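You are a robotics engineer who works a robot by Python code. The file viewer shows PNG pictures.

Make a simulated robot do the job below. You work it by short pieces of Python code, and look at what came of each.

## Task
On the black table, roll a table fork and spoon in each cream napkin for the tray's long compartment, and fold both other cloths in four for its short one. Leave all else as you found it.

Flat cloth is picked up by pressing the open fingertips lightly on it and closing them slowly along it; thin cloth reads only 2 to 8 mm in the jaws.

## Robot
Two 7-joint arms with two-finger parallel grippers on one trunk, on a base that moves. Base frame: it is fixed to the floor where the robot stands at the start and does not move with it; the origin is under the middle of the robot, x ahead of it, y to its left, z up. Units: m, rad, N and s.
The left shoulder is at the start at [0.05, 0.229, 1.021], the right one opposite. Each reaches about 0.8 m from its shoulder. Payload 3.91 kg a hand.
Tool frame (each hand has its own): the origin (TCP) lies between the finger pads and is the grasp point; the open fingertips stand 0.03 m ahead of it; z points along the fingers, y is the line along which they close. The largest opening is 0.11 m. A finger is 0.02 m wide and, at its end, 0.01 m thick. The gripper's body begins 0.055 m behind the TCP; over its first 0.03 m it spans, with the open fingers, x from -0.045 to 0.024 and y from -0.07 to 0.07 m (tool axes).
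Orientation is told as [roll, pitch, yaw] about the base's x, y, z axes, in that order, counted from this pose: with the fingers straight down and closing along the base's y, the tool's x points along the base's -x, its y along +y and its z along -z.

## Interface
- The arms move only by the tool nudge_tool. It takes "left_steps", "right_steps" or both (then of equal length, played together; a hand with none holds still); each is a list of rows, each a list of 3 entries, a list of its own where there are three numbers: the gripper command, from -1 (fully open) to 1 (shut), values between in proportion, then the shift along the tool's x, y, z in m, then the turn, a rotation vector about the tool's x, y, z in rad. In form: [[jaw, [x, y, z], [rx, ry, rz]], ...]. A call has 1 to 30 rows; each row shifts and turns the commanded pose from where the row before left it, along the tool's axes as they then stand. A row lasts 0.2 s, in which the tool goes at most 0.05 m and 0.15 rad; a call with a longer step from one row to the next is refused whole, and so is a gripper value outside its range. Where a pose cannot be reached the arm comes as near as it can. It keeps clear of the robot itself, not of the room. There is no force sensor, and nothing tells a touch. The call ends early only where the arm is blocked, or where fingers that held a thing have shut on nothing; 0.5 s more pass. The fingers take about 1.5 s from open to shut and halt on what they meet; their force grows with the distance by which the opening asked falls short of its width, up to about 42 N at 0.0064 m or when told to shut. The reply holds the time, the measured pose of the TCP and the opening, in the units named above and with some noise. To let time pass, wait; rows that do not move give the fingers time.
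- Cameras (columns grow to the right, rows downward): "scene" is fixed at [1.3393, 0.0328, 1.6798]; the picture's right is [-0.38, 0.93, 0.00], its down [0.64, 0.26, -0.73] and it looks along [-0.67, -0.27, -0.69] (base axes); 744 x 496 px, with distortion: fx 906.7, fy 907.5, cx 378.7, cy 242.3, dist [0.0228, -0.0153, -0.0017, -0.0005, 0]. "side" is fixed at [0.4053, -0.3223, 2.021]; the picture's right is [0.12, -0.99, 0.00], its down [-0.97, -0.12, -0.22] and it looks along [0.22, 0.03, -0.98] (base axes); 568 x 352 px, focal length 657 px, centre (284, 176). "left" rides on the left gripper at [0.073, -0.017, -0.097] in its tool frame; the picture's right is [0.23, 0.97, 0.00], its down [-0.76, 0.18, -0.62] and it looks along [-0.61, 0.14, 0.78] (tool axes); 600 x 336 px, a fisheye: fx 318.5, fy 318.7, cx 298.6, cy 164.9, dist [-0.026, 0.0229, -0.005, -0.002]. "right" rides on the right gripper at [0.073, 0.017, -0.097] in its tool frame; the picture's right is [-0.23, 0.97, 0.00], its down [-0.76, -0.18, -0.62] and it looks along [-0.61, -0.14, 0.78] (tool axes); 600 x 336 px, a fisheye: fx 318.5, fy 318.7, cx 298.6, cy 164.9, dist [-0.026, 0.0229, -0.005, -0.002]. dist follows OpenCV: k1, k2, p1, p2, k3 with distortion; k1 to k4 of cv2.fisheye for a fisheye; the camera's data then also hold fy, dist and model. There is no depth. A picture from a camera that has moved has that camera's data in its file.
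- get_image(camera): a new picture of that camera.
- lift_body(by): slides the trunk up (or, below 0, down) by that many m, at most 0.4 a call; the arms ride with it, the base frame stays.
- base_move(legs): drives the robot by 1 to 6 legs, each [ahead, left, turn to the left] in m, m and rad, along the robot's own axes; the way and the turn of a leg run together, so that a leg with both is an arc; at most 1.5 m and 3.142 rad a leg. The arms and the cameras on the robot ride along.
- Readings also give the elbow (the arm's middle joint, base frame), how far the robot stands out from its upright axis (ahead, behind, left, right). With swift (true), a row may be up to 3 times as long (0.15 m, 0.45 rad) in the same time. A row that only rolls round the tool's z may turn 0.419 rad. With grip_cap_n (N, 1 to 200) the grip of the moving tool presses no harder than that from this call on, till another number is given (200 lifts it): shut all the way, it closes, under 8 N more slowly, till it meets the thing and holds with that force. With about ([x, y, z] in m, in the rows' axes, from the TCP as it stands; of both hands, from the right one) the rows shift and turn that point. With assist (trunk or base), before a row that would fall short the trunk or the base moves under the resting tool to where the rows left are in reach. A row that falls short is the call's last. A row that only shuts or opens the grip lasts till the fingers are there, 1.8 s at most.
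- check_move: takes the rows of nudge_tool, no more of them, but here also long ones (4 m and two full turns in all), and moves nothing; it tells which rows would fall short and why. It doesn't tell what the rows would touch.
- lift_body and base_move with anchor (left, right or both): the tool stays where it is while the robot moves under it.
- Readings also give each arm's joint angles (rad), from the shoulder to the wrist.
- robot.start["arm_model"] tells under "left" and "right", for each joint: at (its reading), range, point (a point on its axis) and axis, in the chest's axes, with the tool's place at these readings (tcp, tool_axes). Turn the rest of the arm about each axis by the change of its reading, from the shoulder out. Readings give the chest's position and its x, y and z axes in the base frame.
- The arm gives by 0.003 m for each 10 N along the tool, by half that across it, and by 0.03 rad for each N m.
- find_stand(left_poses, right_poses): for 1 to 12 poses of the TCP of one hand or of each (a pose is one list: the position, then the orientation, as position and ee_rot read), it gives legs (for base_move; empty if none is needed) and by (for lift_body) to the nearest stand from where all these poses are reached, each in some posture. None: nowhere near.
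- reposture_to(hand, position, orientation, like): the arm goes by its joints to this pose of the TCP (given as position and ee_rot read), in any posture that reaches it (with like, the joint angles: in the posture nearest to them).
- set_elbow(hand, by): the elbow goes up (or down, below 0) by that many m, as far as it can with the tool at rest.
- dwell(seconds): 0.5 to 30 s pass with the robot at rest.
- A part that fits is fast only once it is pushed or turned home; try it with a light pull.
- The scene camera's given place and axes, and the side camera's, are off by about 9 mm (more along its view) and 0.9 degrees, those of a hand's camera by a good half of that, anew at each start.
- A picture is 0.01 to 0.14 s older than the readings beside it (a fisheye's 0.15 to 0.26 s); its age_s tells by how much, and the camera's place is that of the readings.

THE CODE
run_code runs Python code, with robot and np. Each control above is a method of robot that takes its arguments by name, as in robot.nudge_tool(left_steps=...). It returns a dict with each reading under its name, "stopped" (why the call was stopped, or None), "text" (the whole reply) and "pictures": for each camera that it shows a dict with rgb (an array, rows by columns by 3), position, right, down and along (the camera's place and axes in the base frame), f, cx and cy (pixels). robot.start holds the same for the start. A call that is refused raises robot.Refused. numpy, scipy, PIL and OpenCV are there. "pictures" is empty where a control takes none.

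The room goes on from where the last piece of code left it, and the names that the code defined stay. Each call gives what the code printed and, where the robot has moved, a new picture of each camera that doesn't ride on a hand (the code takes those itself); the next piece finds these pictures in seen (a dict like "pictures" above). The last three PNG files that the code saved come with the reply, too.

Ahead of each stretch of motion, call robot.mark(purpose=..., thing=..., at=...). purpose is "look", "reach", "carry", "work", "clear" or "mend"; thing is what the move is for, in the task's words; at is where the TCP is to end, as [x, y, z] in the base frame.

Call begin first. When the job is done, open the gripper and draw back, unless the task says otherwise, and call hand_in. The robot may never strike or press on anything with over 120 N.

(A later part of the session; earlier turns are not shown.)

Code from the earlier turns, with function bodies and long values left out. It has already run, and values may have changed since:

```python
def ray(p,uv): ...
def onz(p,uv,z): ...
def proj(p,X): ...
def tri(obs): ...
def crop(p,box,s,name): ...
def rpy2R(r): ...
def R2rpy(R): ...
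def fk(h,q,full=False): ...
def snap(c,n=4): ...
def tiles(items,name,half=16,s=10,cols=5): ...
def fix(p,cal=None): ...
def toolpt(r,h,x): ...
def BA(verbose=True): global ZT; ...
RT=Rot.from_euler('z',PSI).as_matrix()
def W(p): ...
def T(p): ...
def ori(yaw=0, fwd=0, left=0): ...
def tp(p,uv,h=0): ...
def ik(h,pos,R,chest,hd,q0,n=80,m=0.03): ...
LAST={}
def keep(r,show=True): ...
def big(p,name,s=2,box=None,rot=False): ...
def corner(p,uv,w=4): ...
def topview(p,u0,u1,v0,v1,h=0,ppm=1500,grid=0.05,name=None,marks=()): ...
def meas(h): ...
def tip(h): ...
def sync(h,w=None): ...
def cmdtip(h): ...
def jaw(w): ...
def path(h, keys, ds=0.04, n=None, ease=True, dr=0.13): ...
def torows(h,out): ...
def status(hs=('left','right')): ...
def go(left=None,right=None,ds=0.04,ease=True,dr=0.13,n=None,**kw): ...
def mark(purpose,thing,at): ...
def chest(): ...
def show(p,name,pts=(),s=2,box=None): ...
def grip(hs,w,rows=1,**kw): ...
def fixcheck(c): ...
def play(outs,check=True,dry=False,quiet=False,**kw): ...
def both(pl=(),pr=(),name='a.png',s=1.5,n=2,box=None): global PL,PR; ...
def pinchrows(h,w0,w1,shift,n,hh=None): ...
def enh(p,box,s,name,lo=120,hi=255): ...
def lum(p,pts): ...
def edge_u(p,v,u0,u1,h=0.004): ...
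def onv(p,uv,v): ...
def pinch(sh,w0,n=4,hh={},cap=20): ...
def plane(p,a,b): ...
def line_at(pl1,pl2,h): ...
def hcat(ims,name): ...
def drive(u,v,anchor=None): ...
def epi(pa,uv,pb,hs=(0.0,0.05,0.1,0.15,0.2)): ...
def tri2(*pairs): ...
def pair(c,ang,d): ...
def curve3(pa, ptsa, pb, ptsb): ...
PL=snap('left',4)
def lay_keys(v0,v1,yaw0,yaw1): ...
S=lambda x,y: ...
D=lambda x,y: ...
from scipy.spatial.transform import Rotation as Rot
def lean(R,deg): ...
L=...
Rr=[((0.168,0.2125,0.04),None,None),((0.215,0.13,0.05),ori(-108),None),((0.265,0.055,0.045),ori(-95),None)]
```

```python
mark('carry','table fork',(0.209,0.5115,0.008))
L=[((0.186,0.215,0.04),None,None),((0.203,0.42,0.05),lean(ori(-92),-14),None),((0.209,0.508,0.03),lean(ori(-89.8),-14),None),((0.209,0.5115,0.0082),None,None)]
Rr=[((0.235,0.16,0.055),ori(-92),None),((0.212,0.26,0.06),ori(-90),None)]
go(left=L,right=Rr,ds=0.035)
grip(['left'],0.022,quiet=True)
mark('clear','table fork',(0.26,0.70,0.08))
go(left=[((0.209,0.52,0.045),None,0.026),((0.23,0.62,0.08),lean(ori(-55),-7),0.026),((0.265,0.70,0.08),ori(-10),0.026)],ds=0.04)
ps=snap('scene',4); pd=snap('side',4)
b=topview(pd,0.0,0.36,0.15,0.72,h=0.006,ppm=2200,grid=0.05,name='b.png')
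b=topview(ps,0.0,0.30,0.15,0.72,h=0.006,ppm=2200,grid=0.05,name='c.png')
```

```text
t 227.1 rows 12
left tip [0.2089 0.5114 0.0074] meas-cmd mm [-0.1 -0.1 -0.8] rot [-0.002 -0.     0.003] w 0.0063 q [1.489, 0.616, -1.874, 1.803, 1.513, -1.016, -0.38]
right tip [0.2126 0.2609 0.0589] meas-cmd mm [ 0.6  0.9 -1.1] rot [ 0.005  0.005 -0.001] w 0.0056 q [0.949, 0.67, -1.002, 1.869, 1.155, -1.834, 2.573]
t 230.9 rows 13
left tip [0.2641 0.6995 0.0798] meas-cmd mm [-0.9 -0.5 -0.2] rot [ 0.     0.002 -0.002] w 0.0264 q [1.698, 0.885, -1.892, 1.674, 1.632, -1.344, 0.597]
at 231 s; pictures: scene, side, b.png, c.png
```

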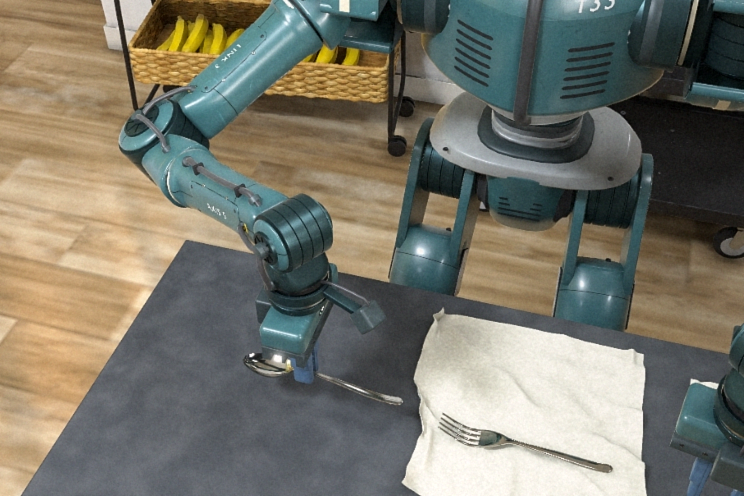

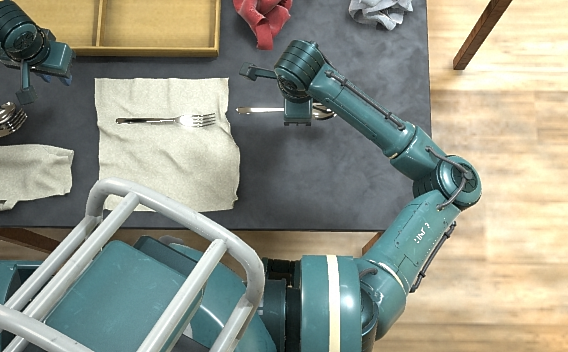

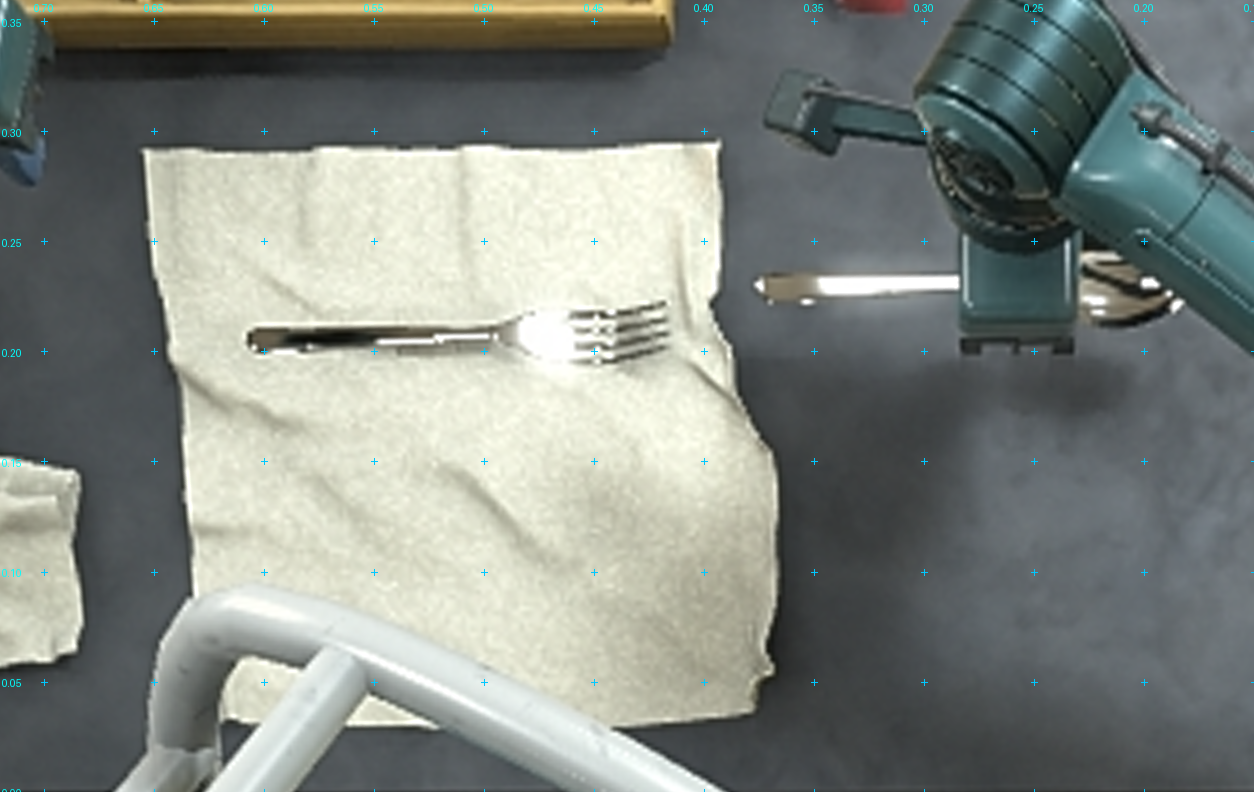

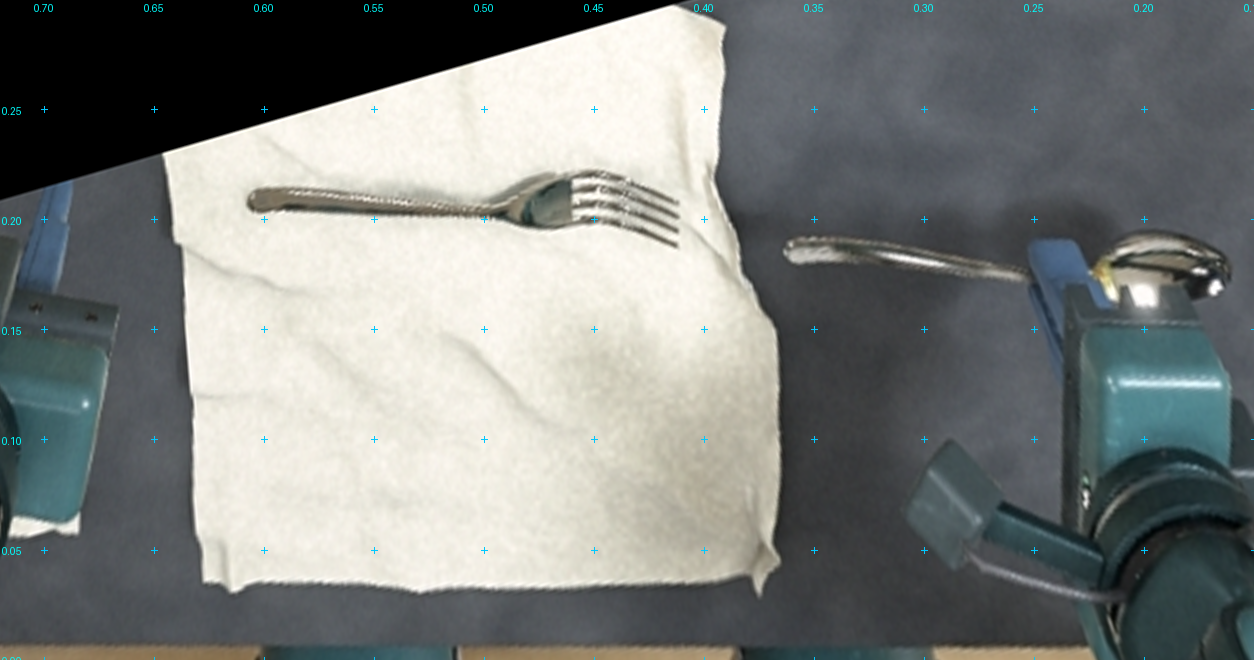

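```python
mark('carry','table spoon',(0.207,0.501,0.0215))
go(right=[((0.208,0.42,0.06),ori(-90),None),((0.207,0.501,0.036),ori(-89.5),None)],ds=0.04)
PR=snap('right',4); ps=snap('scene',4)
show(PR,'a.png',s=4,box=(180,0,440,240))
show(ps,'scene.png',s=6,box=(420,360,640,496))
```

```text
t 233.0 rows 8
right tip [0.2078 0.5022 0.0346] meas-cmd mm [ 0.8  1.2 -1.4] rot [ 0.001 -0.003 -0.   ] w 0.0056 q [1.037, -0.019, -1.199, 1.415, 0.962, -1.81, 2.813]
at 233 s; pictures: scene, side, a.png, scene.png
```

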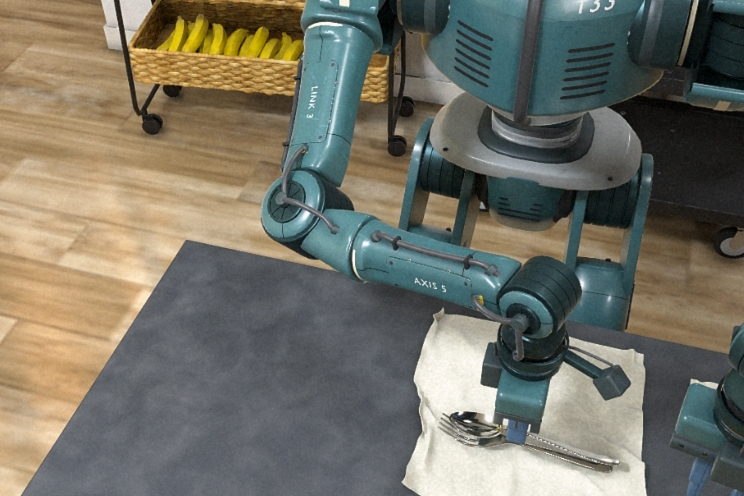

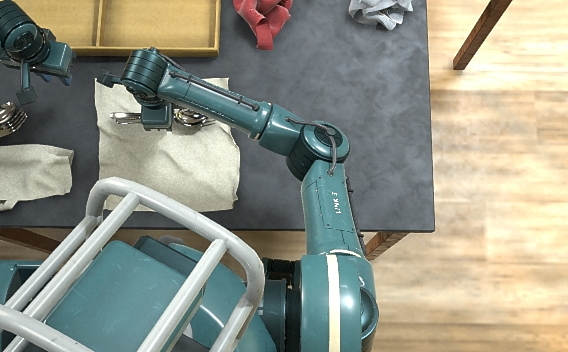

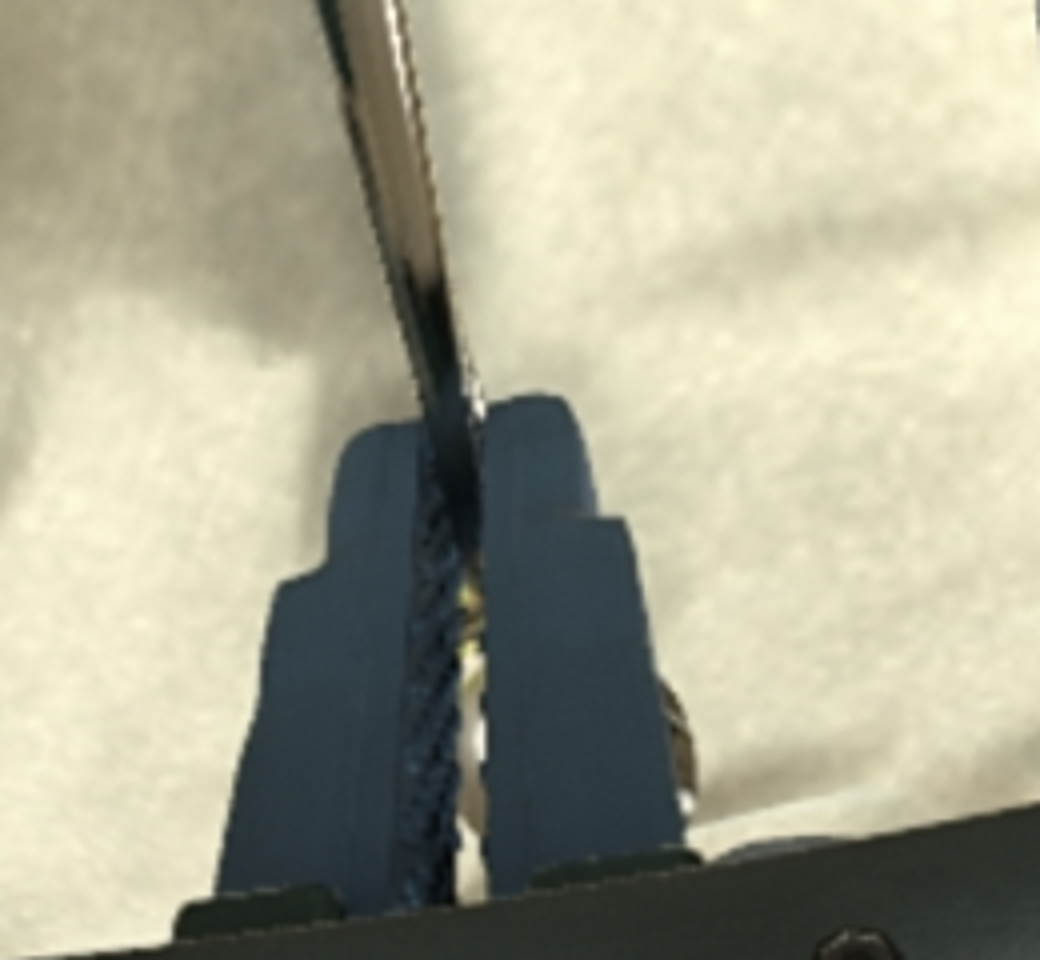

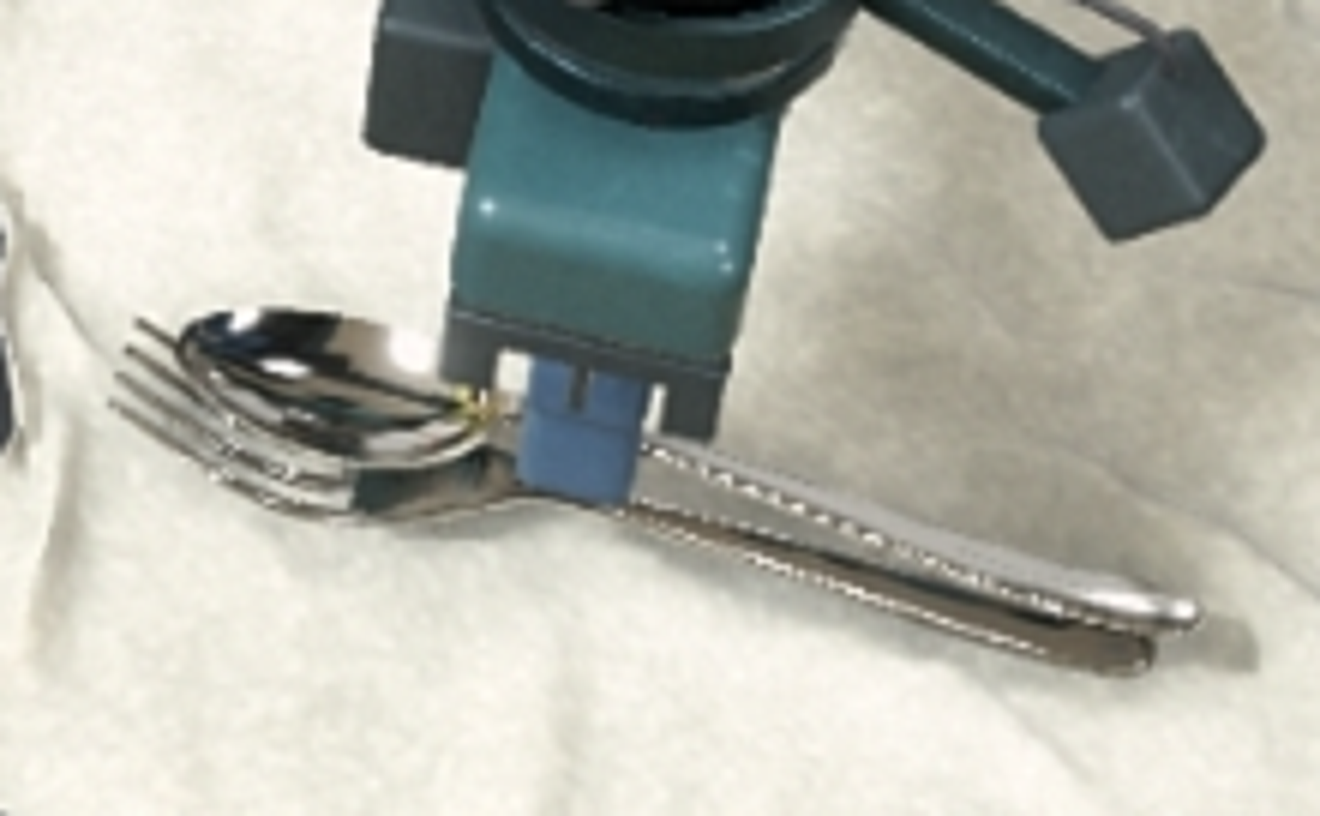

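```python
go(right=[((0.2052,0.4995,0.0215),ori(-89.5),None)],ds=0.008)
grip(['right'],0.024,quiet=True)
mark('reach','cream napkin',(0.296,0.41,0.004))
Rr=[((0.2052,0.498,0.055),None,0.026),((0.25,0.445,0.06),ori(-45),0.026),((0.292,0.41,0.035),ori(0),0.026)]
L=[((0.285,0.66,0.06),ori(-3),0.026),((0.293,0.637,0.035),ori(0),0.026)]
go(left=L,right=Rr,ds=0.04)
both(n=3)
ps=snap('scene',3); show(ps,'scene.png',s=4,box=(380,290,700,496))
```

```text
t 233.9 rows 3
right tip [0.2061 0.5001 0.0209] meas-cmd mm [ 0.9  0.6 -0.6] rot [ 0.001 -0.003 -0.   ] w 0.0056 q [1.026, -0.003, -1.23, 1.412, 0.963, -1.772, 2.815]
t 237.9 rows 14
left tip [0.2925 0.6373 0.0343] meas-cmd mm [-0.5  0.3 -0.7] rot [ 0.002 -0.001 -0.002] w 0.0264 q [1.599, 0.663, -1.902, 1.515, 1.611, -1.258, 0.843]
right tip [0.2929 0.4103 0.0339] meas-cmd mm [ 0.9  0.3 -1.1] rot [ 0.005  0.002 -0.002] w 0.0244 q [1.213, 0.188, -1.312, 1.265, 1.183, -1.632, 1.018]
at 238 s; pictures: scene, side, a.png, scene.png
```

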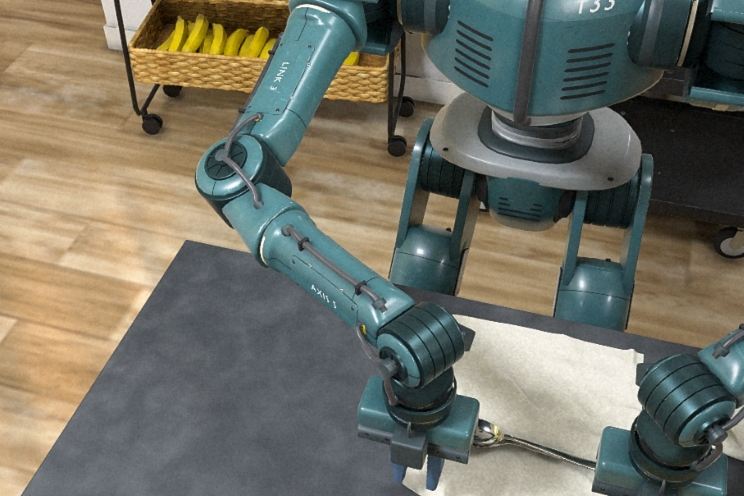

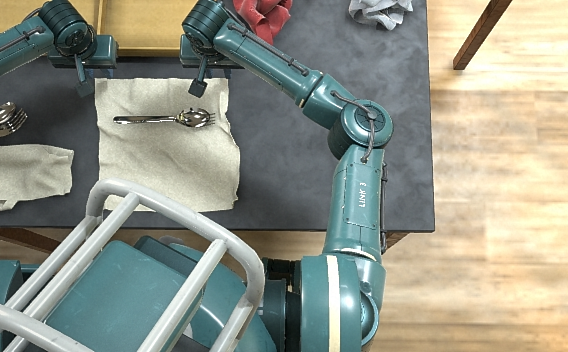

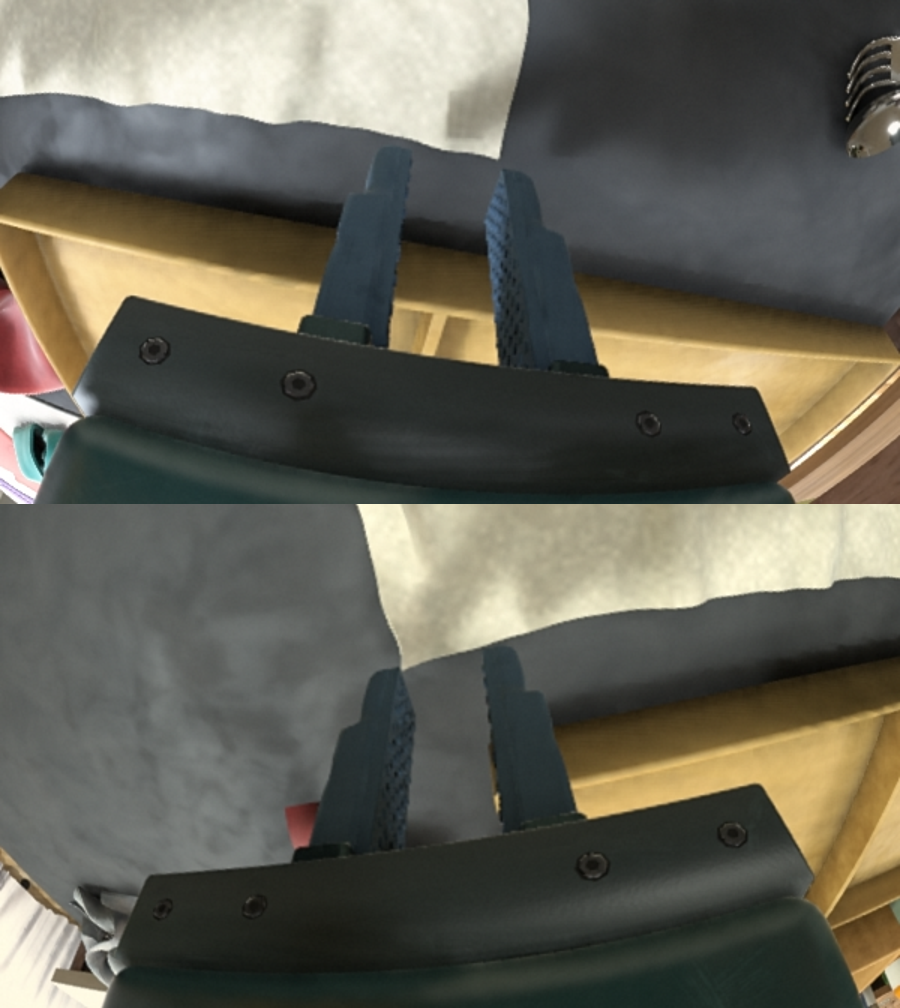

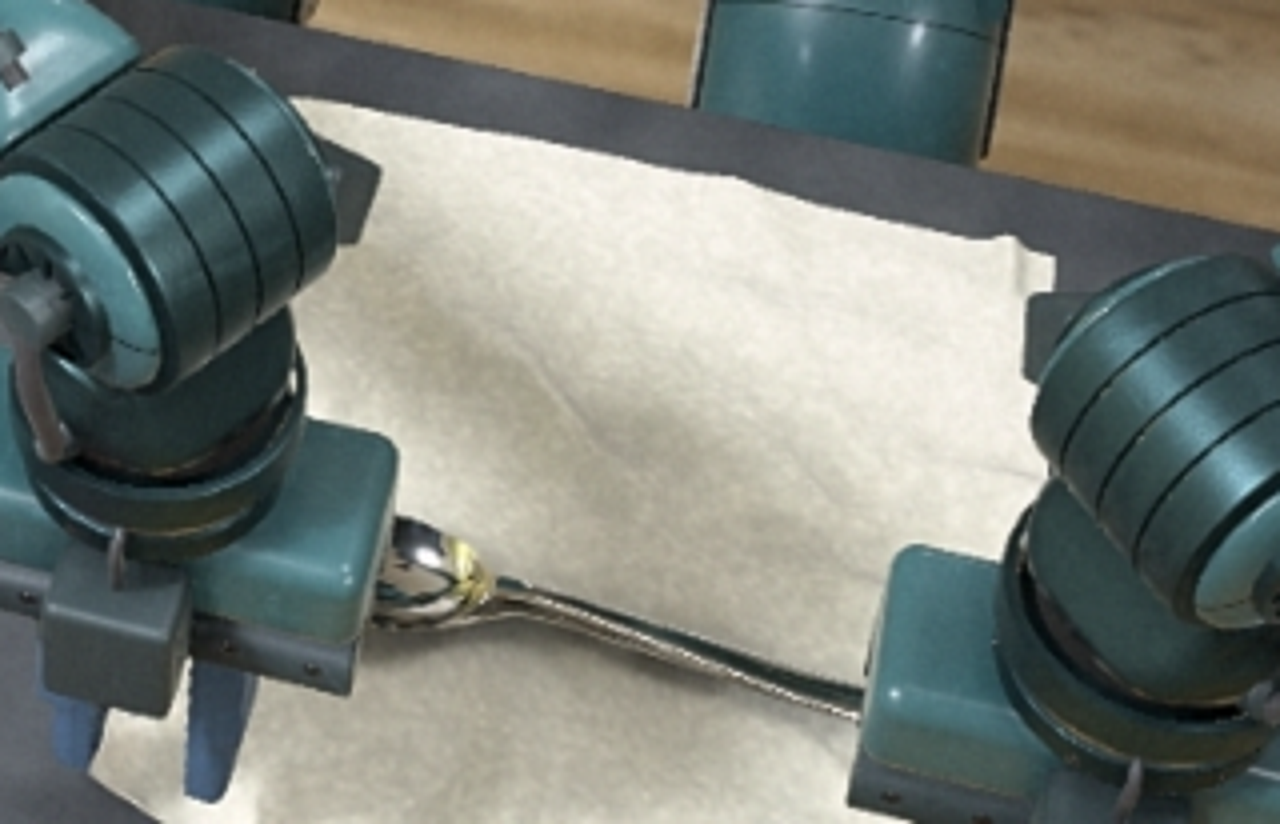

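```python
def PLp(x,y,h=0.002): return tp(PL,(x/1.5,y/1.5),h)[0]
def PRp(x,y,h=0.002): return tp(PR,(x/1.5,(y-504)/1.5),h)[0]
print(PLp(499,159),PLp(430,148),PLp(380,132),PLp(300,121))
print(PRp(401,671),PRp(470,649),PRp(520,637),PRp(600,614))
pd=snap('side',5)
b=topview(pd,0.0,0.34,0.34,0.68,h=0.01,ppm=3000,grid=0.02,name='b.png')
```

```text
[0.295  0.6576 0.002 ] [0.2964 0.6314 0.002 ] [0.2937 0.6122 0.002 ] [0.2947 0.5819 0.002 ]
[0.301  0.3901 0.002 ] [0.2979 0.4179 0.002 ] [0.297  0.4372 0.002 ] [0.2932 0.4685 0.002 ]
at 238 s; pictures: b.png
```

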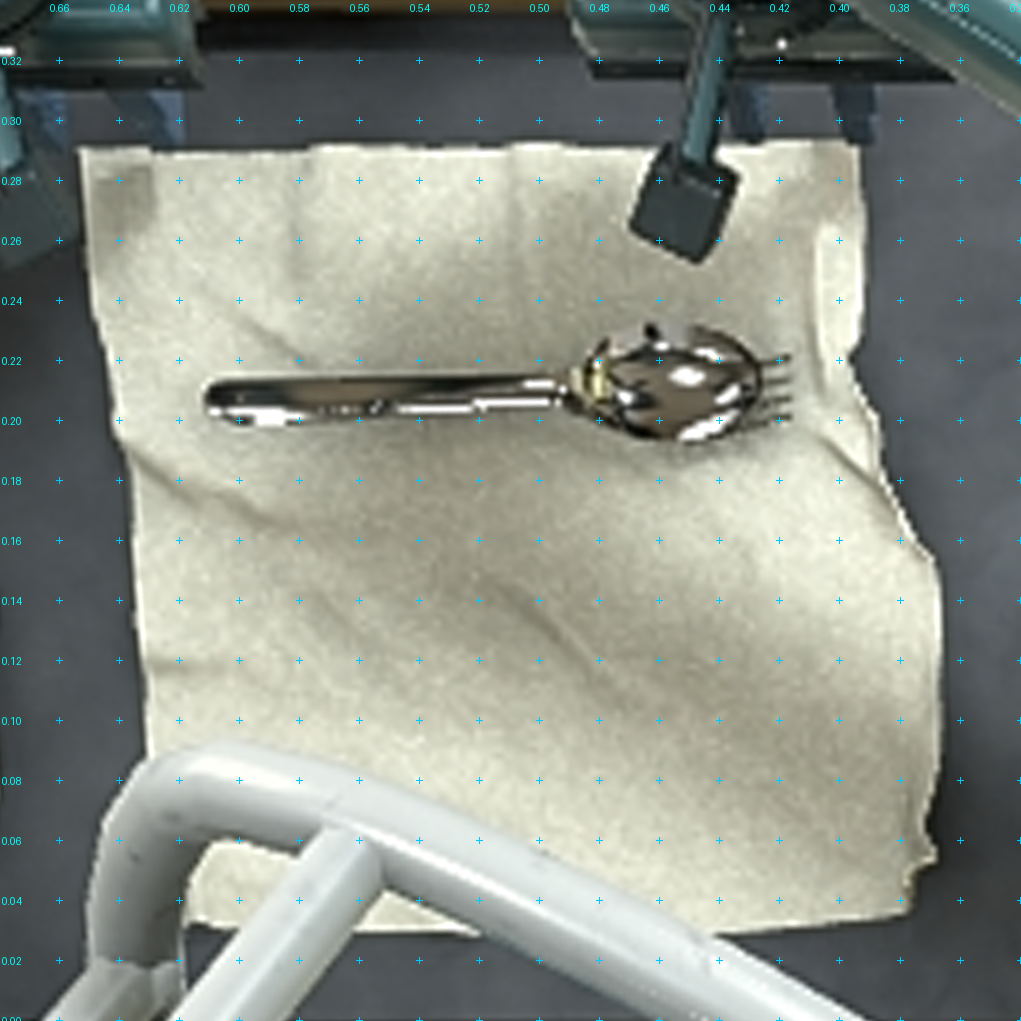

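```python
go(left=[((0.2965,0.639,0.003),None,0.026)],right=[((0.298,0.408,0.004),None,0.026)],ds=0.014)
pinch({'left':(0,-0.010,0),'right':(0,0.010,0)},0.026)
print(LAST['left_grip_width'],LAST['right_grip_width'])
both()
```

```text
t 239.2 rows 4
left tip [0.2962 0.6385 0.0039] meas-cmd mm [-0.3 -0.5  0.9] rot [-0.    -0.003 -0.003] w 0.0264 q [1.545, 0.634, -1.936, 1.454, 1.593, -1.19, 0.822]
right tip [0.2986 0.4092 0.0052] meas-cmd mm [0.6 1.2 1.2] rot [ 0.005 -0.    -0.003] w 0.0244 q [1.173, 0.169, -1.332, 1.196, 1.148, -1.569, 0.979]
t 241.0 rows 5
left tip [0.2956 0.6281 0.0037] meas-cmd mm [-0.9 -0.9  0.7] rot [-0.004  0.002 -0.003] w 0.0017 q [1.541, 0.611, -1.927, 1.449, 1.595, -1.196, 0.836]
right tip [0.2989 0.419  0.0051] meas-cmd mm [0.9 1.  1.1] rot [ 0.002  0.003 -0.004] w 0.0017 q [1.176, 0.136, -1.333, 1.161, 1.147, -1.573, 0.979]
0.0017 0.0017
at 241 s; pictures: scene, side, a.png
```

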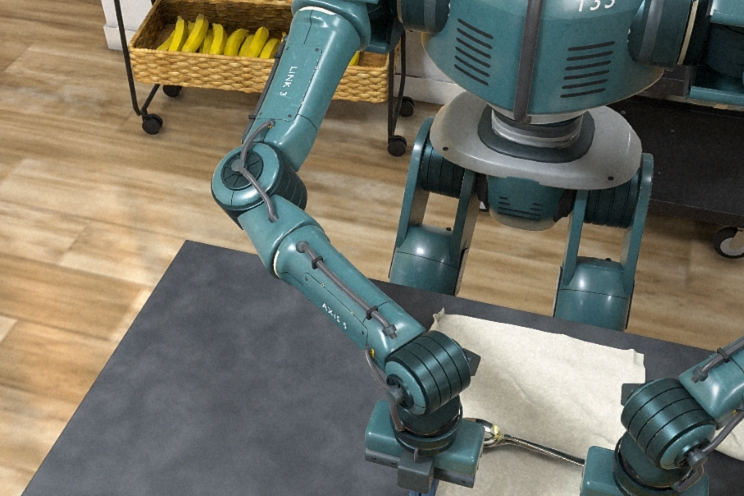

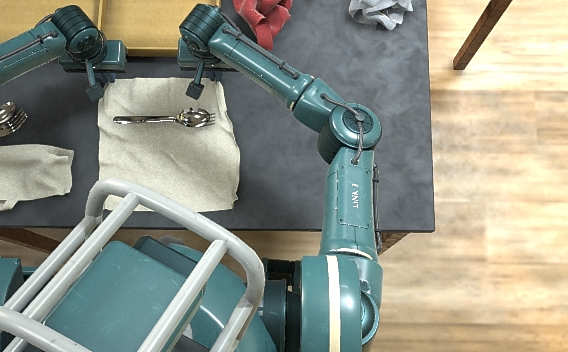

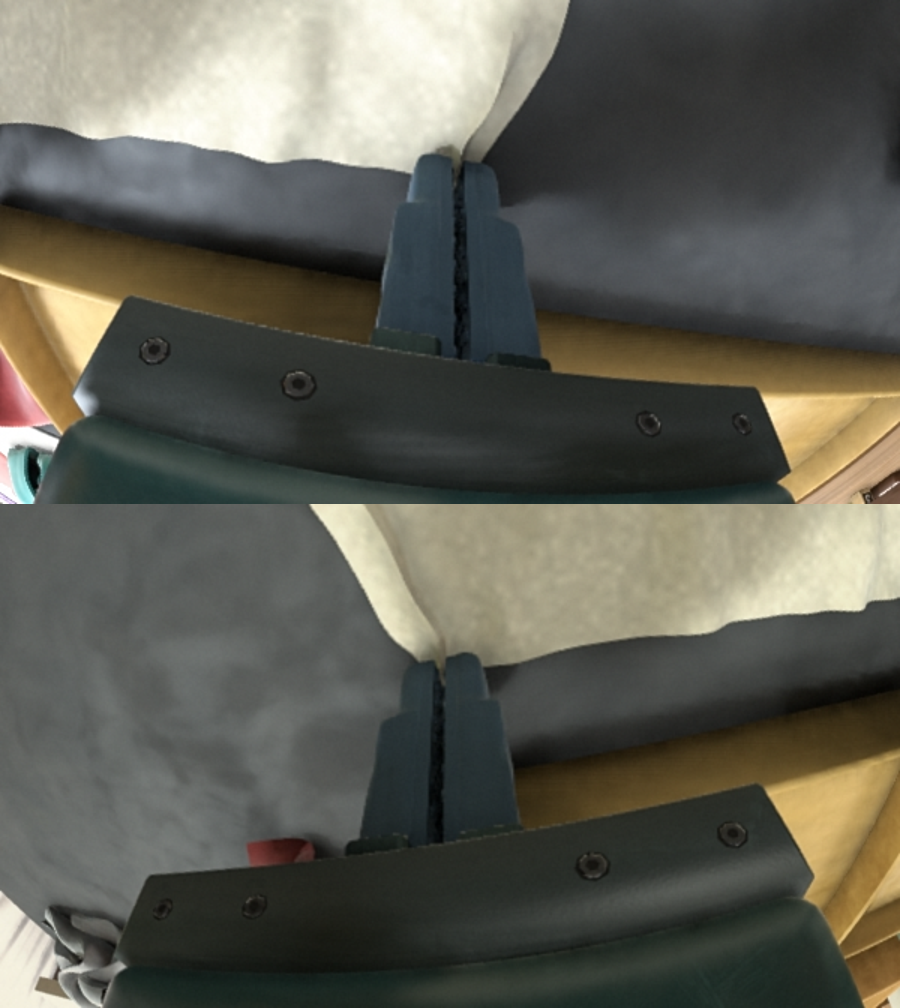

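```python
prof=[(0.287,0.028,8,0.0),(0.257,0.053,18,-0.002),(0.218,0.052,28,-0.005),(0.191,0.035,33,-0.007)]
L=[((u,0.6305+dv,h if i<3 else 0.028),ori(0,f),None) for i,(u,h,f,dv) in enumerate(prof)]
Rr=[((u+0.001,0.4165+dv,h),ori(0,f),None) for u,h,f,dv in prof]
mark('work','cream napkin',(0.191,0.6235,0.028))
go(left=L,right=Rr,ds=0.02)
both()
ps=snap('scene',3); show(ps,'scene.png',s=4,box=(380,290,700,496))
```

```text
t 243.3 rows 9
left tip [0.1906 0.6231 0.029 ] meas-cmd mm [-0.4 -0.4  1. ] rot [-0.003  0.005 -0.004] w 0.0017 q [1.534, 0.927, -2.086, 2.328, 0.55, -1.215, 1.709]
right tip [0.1928 0.41   0.0345] meas-cmd mm [ 0.8  0.5 -0.5] rot [0.002 0.004 0.003] w 0.0017 q [1.11, 0.37, -1.59, 2.079, 0.534, -1.676, 1.651]
at 244 s; pictures: scene, side, a.png, scene.png
```

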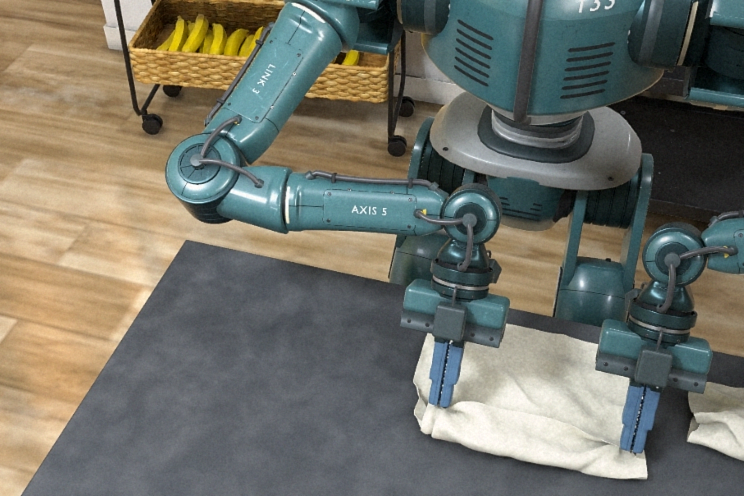

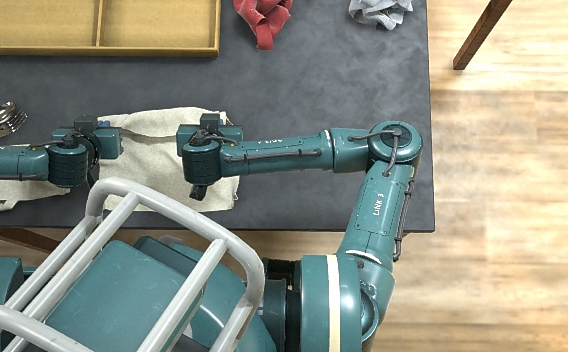

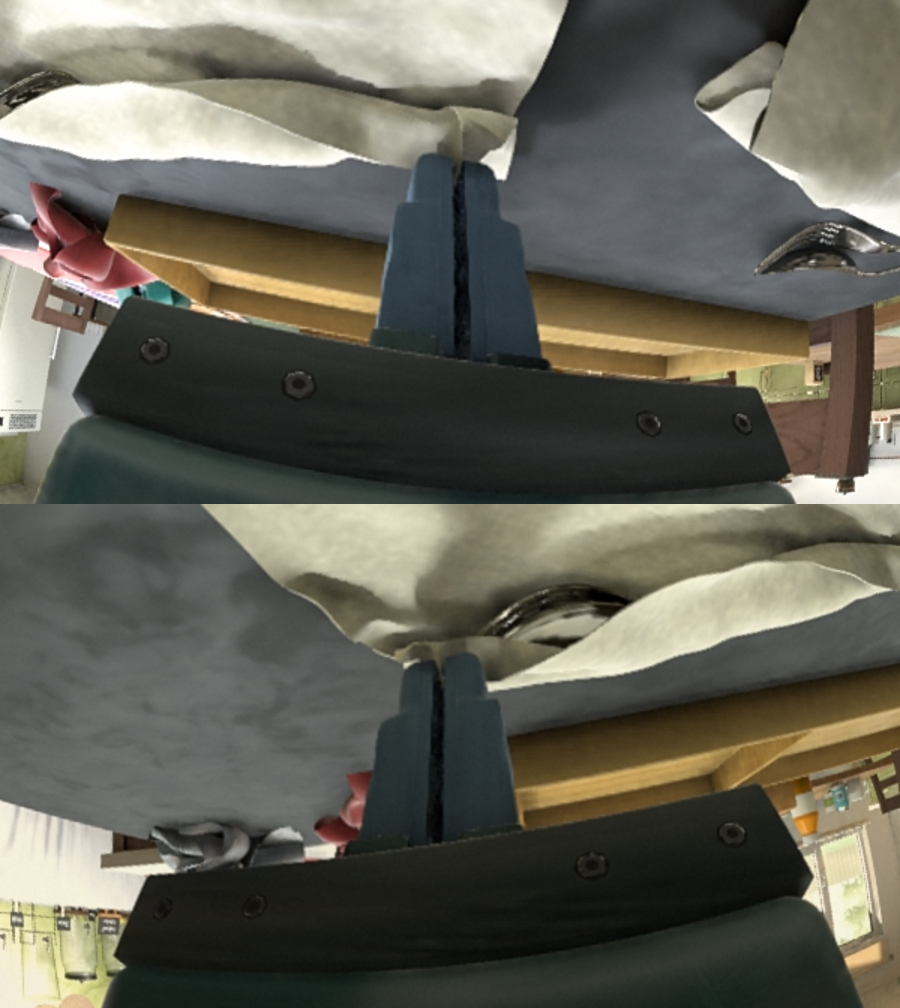

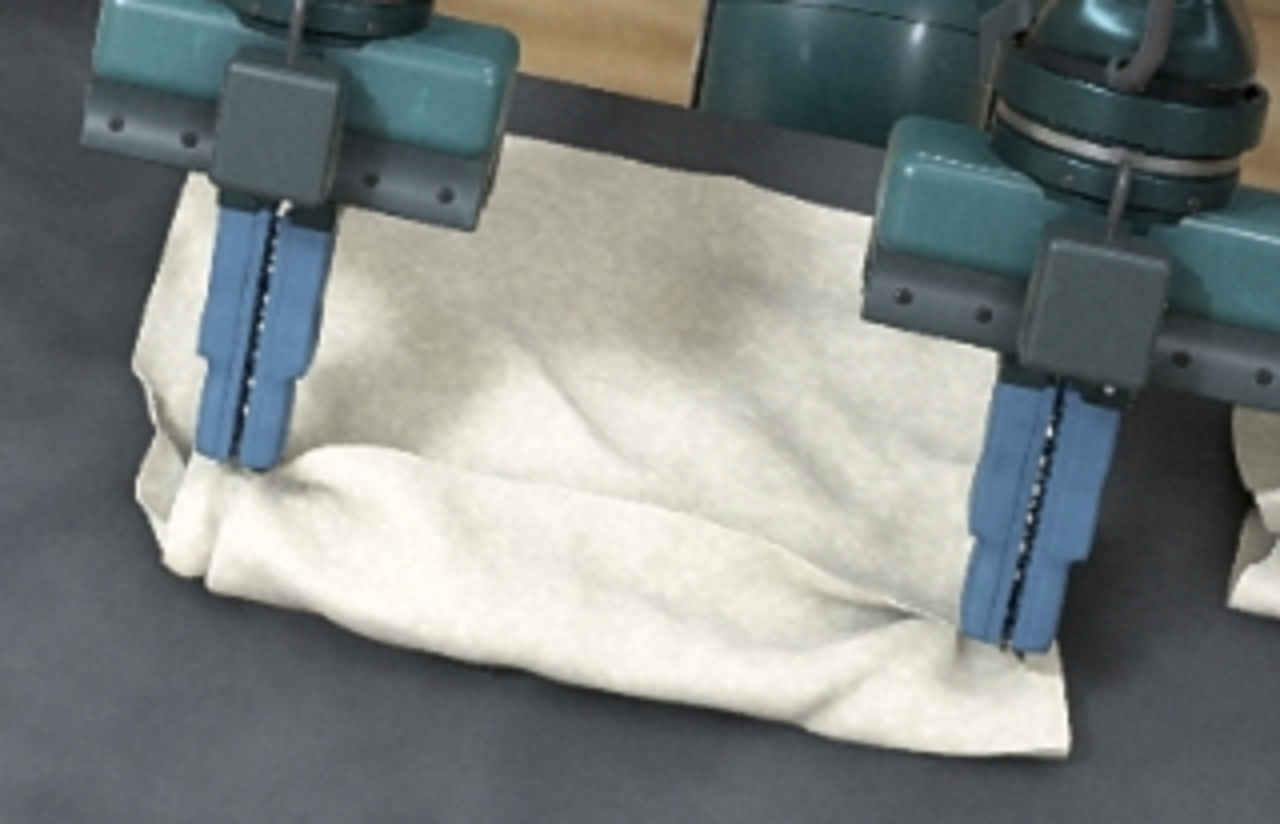

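```python
pd=snap('side',5)
b=topview(pd,0.10,0.30,0.34,0.70,h=0.012,ppm=3200,grid=0.02,name='b.png')
b=topview(ps,0.10,0.30,0.34,0.70,h=0.008,ppm=3200,grid=0.02,name='c.png')
```

```text
at 244 s; pictures: b.png, c.png
```

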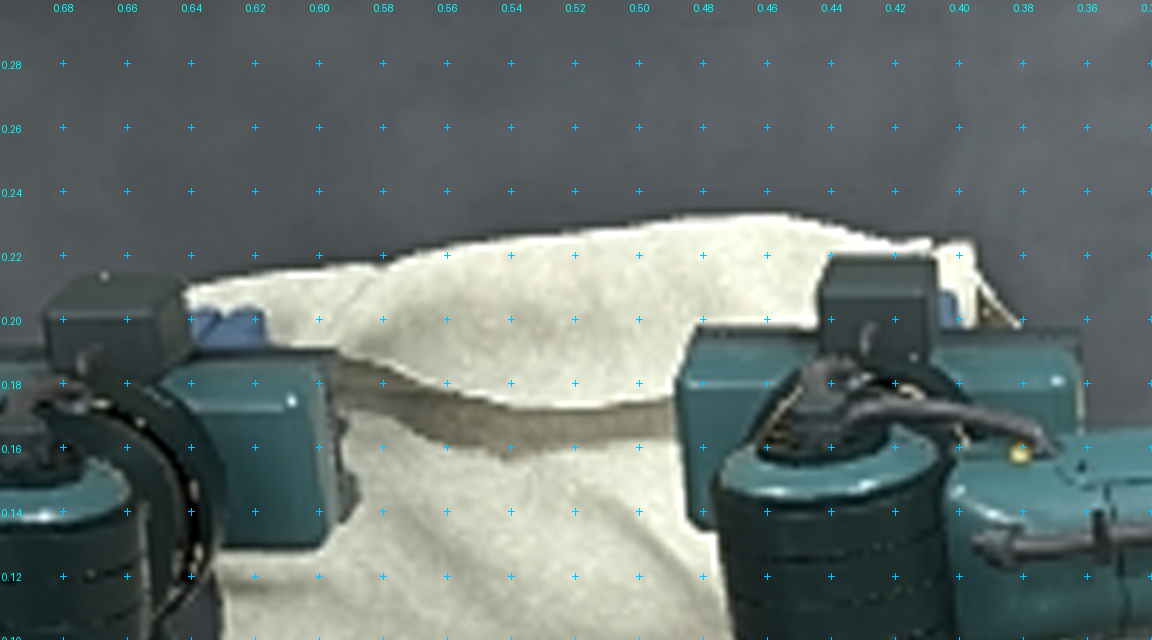

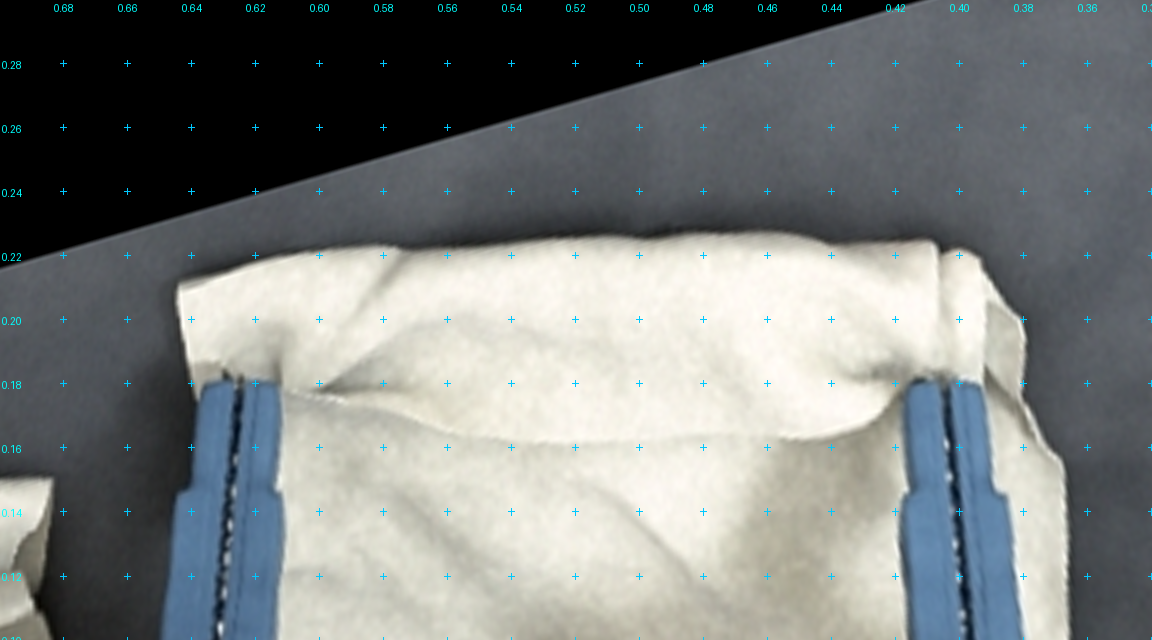

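```python
mark('clear','cream napkin',(0.189,0.63,0.022))
go(left=[((0.188,0.6305,0.022),None,0.022)],right=[((0.191,0.4025,0.034),None,0.022)],n=3)
mark('reach','cream napkin',(0.03,0.61,0.004))
L=[((0.175,0.631,0.05),ori(0,28),0.026),((0.09,0.618,0.06),ori(0,10),0.026),((0.032,0.610,0.035),ori(0,0),0.026)]
Rr=[((0.178,0.402,0.06),ori(0,28),0.027),((0.09,0.40,0.065),ori(0,10),0.027),((0.032,0.40,0.035),ori(0,0),0.027)]
go(left=L,right=Rr,ds=0.04)
both(n=3)
ps=snap('scene',3); show(ps,'scene.png',s=4,box=(380,290,700,496))
```

```text
t 244.6 rows 3
left tip [0.1878 0.6301 0.0222] meas-cmd mm [-0.2 -0.4  0.2] rot [ 0.    -0.002  0.004] w 0.0215 q [1.513, 0.946, -2.098, 2.332, 0.508, -1.211, 1.719]
right tip [0.1916 0.4035 0.0333] meas-cmd mm [ 0.6  1.  -0.7] rot [ 0.004 -0.001  0.004] w 0.0218 q [1.105, 0.394, -1.595, 2.098, 0.522, -1.669, 1.651]
t 246.3 rows 6
left tip [0.0312 0.609  0.035 ] meas-cmd mm [-0.8 -1.   0. ] rot [ 0.003  0.003 -0.003] w 0.0257 q [1.62, 0.908, -2.061, 2.512, 1.216, -1.288, 1.649]
right tip [0.0321 0.4015 0.0339] meas-cmd mm [ 0.1  1.5 -1.1] rot [ 0.002  0.004 -0.003] w 0.0267 q [1.159, 0.372, -1.58, 2.255, 1.175, -1.686, 1.859]
at 246 s; pictures: scene, side, a.png, scene.png
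```

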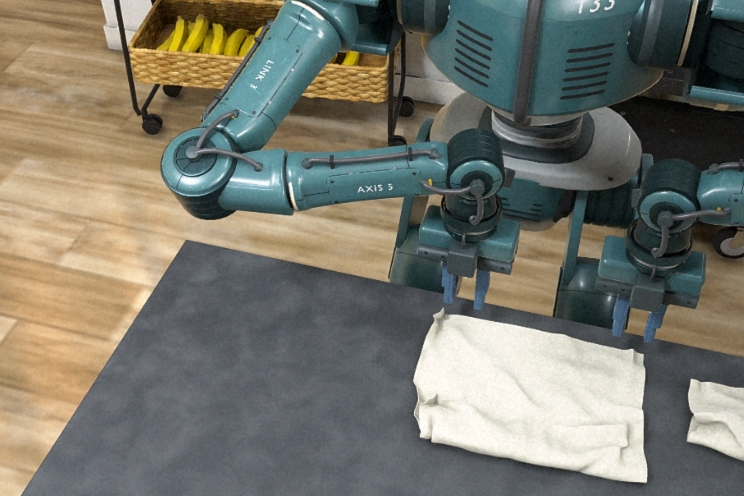

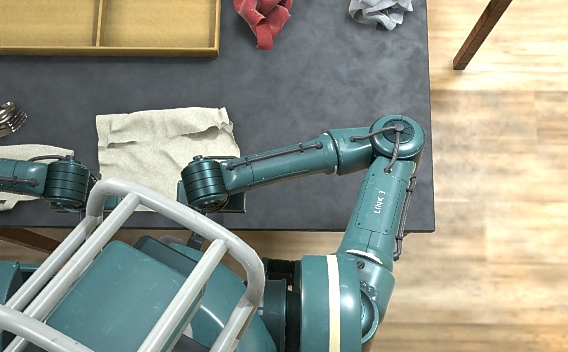

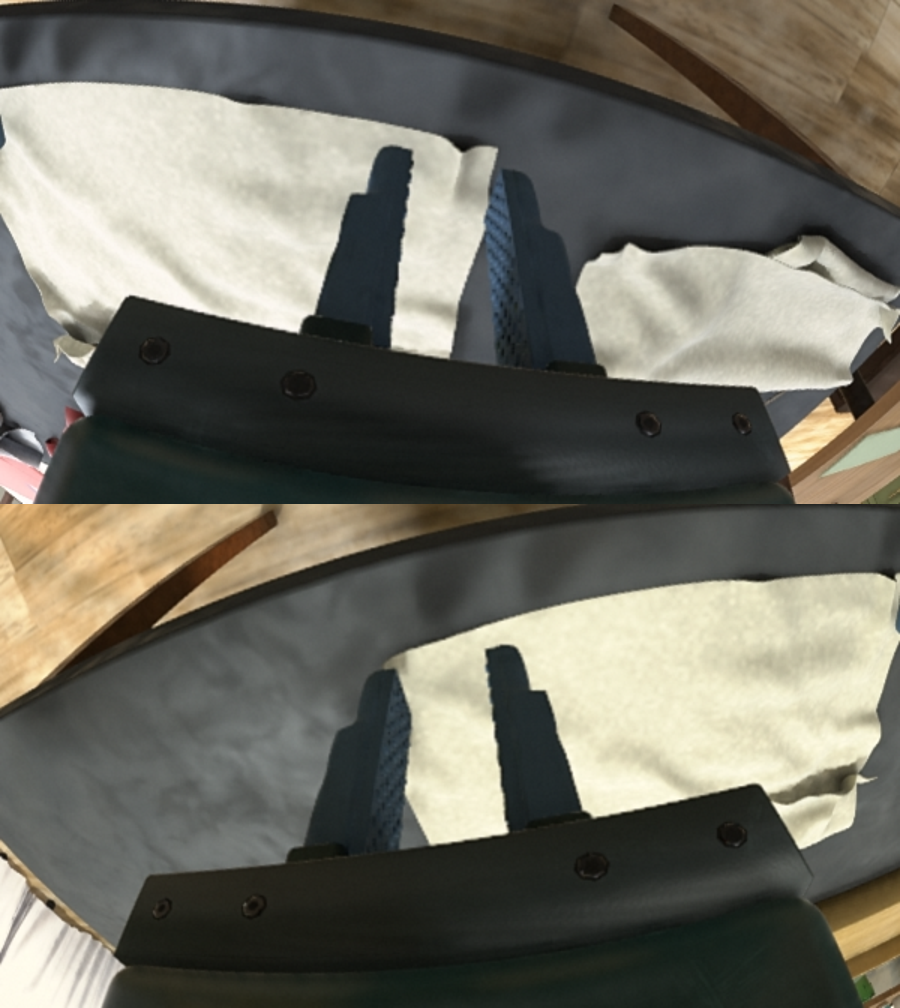

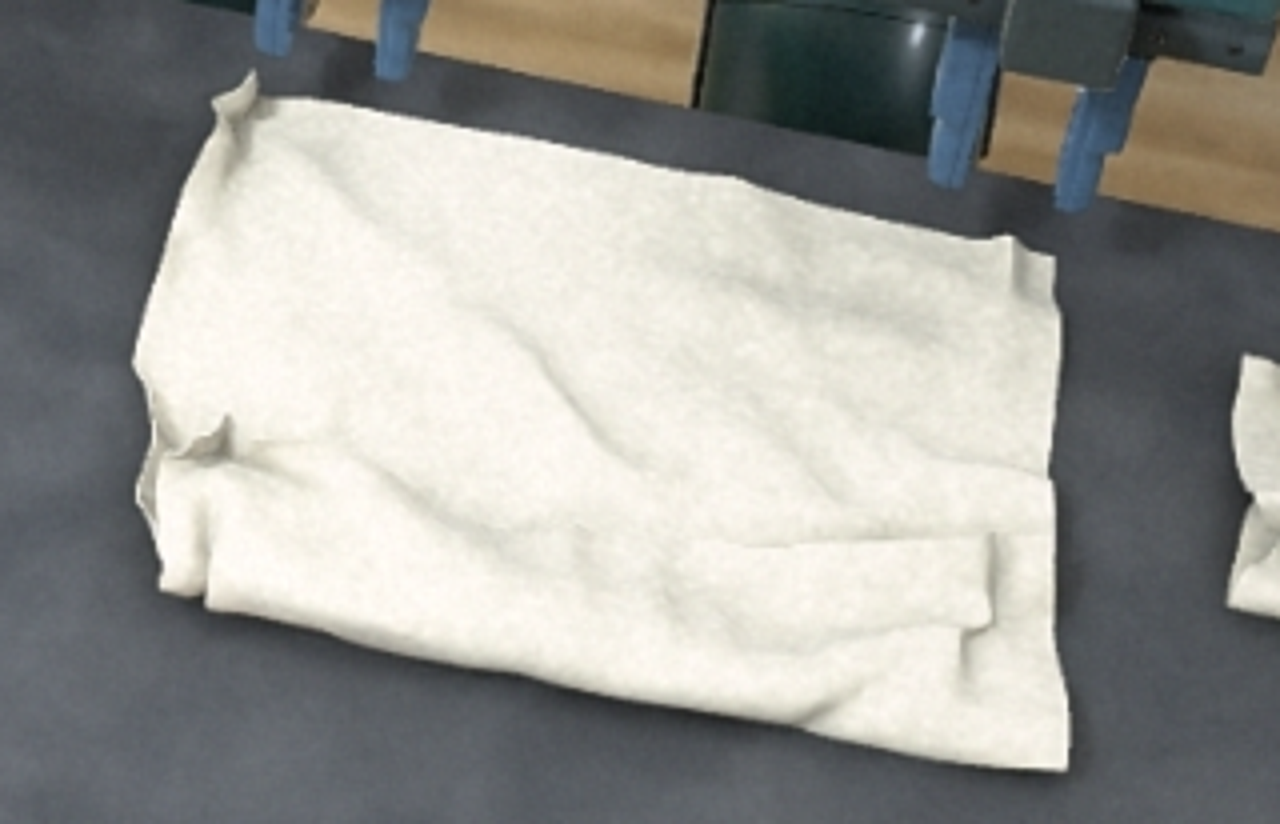

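```python
pd=snap('side',6); ps=snap('scene',6)
b=topview(pd,0.10,0.28,0.34,0.70,h=0.012,ppm=3200,grid=0.02,name='b.png')
b=topview(ps,0.0,0.26,0.34,0.70,h=0.003,ppm=3200,grid=0.02,name='c.png')
print(PLp(498,147),PLp(440,137),PLp(400,126),PLp(340,116))
print(PRp(385,662),PRp(420,646),PRp(470,629),PRp(520,613))
```

```text
[0.0293 0.6279 0.002 ] [0.0303 0.606  0.002 ] [0.029  0.5908 0.002 ] [0.0293 0.5685 0.002 ]
[0.0348 0.3765 0.002 ] [0.0314 0.3912 0.002 ] [0.0288 0.4109 0.002 ] [0.0263 0.4299 0.002 ]
at 246 s; pictures: b.png, c.png
```

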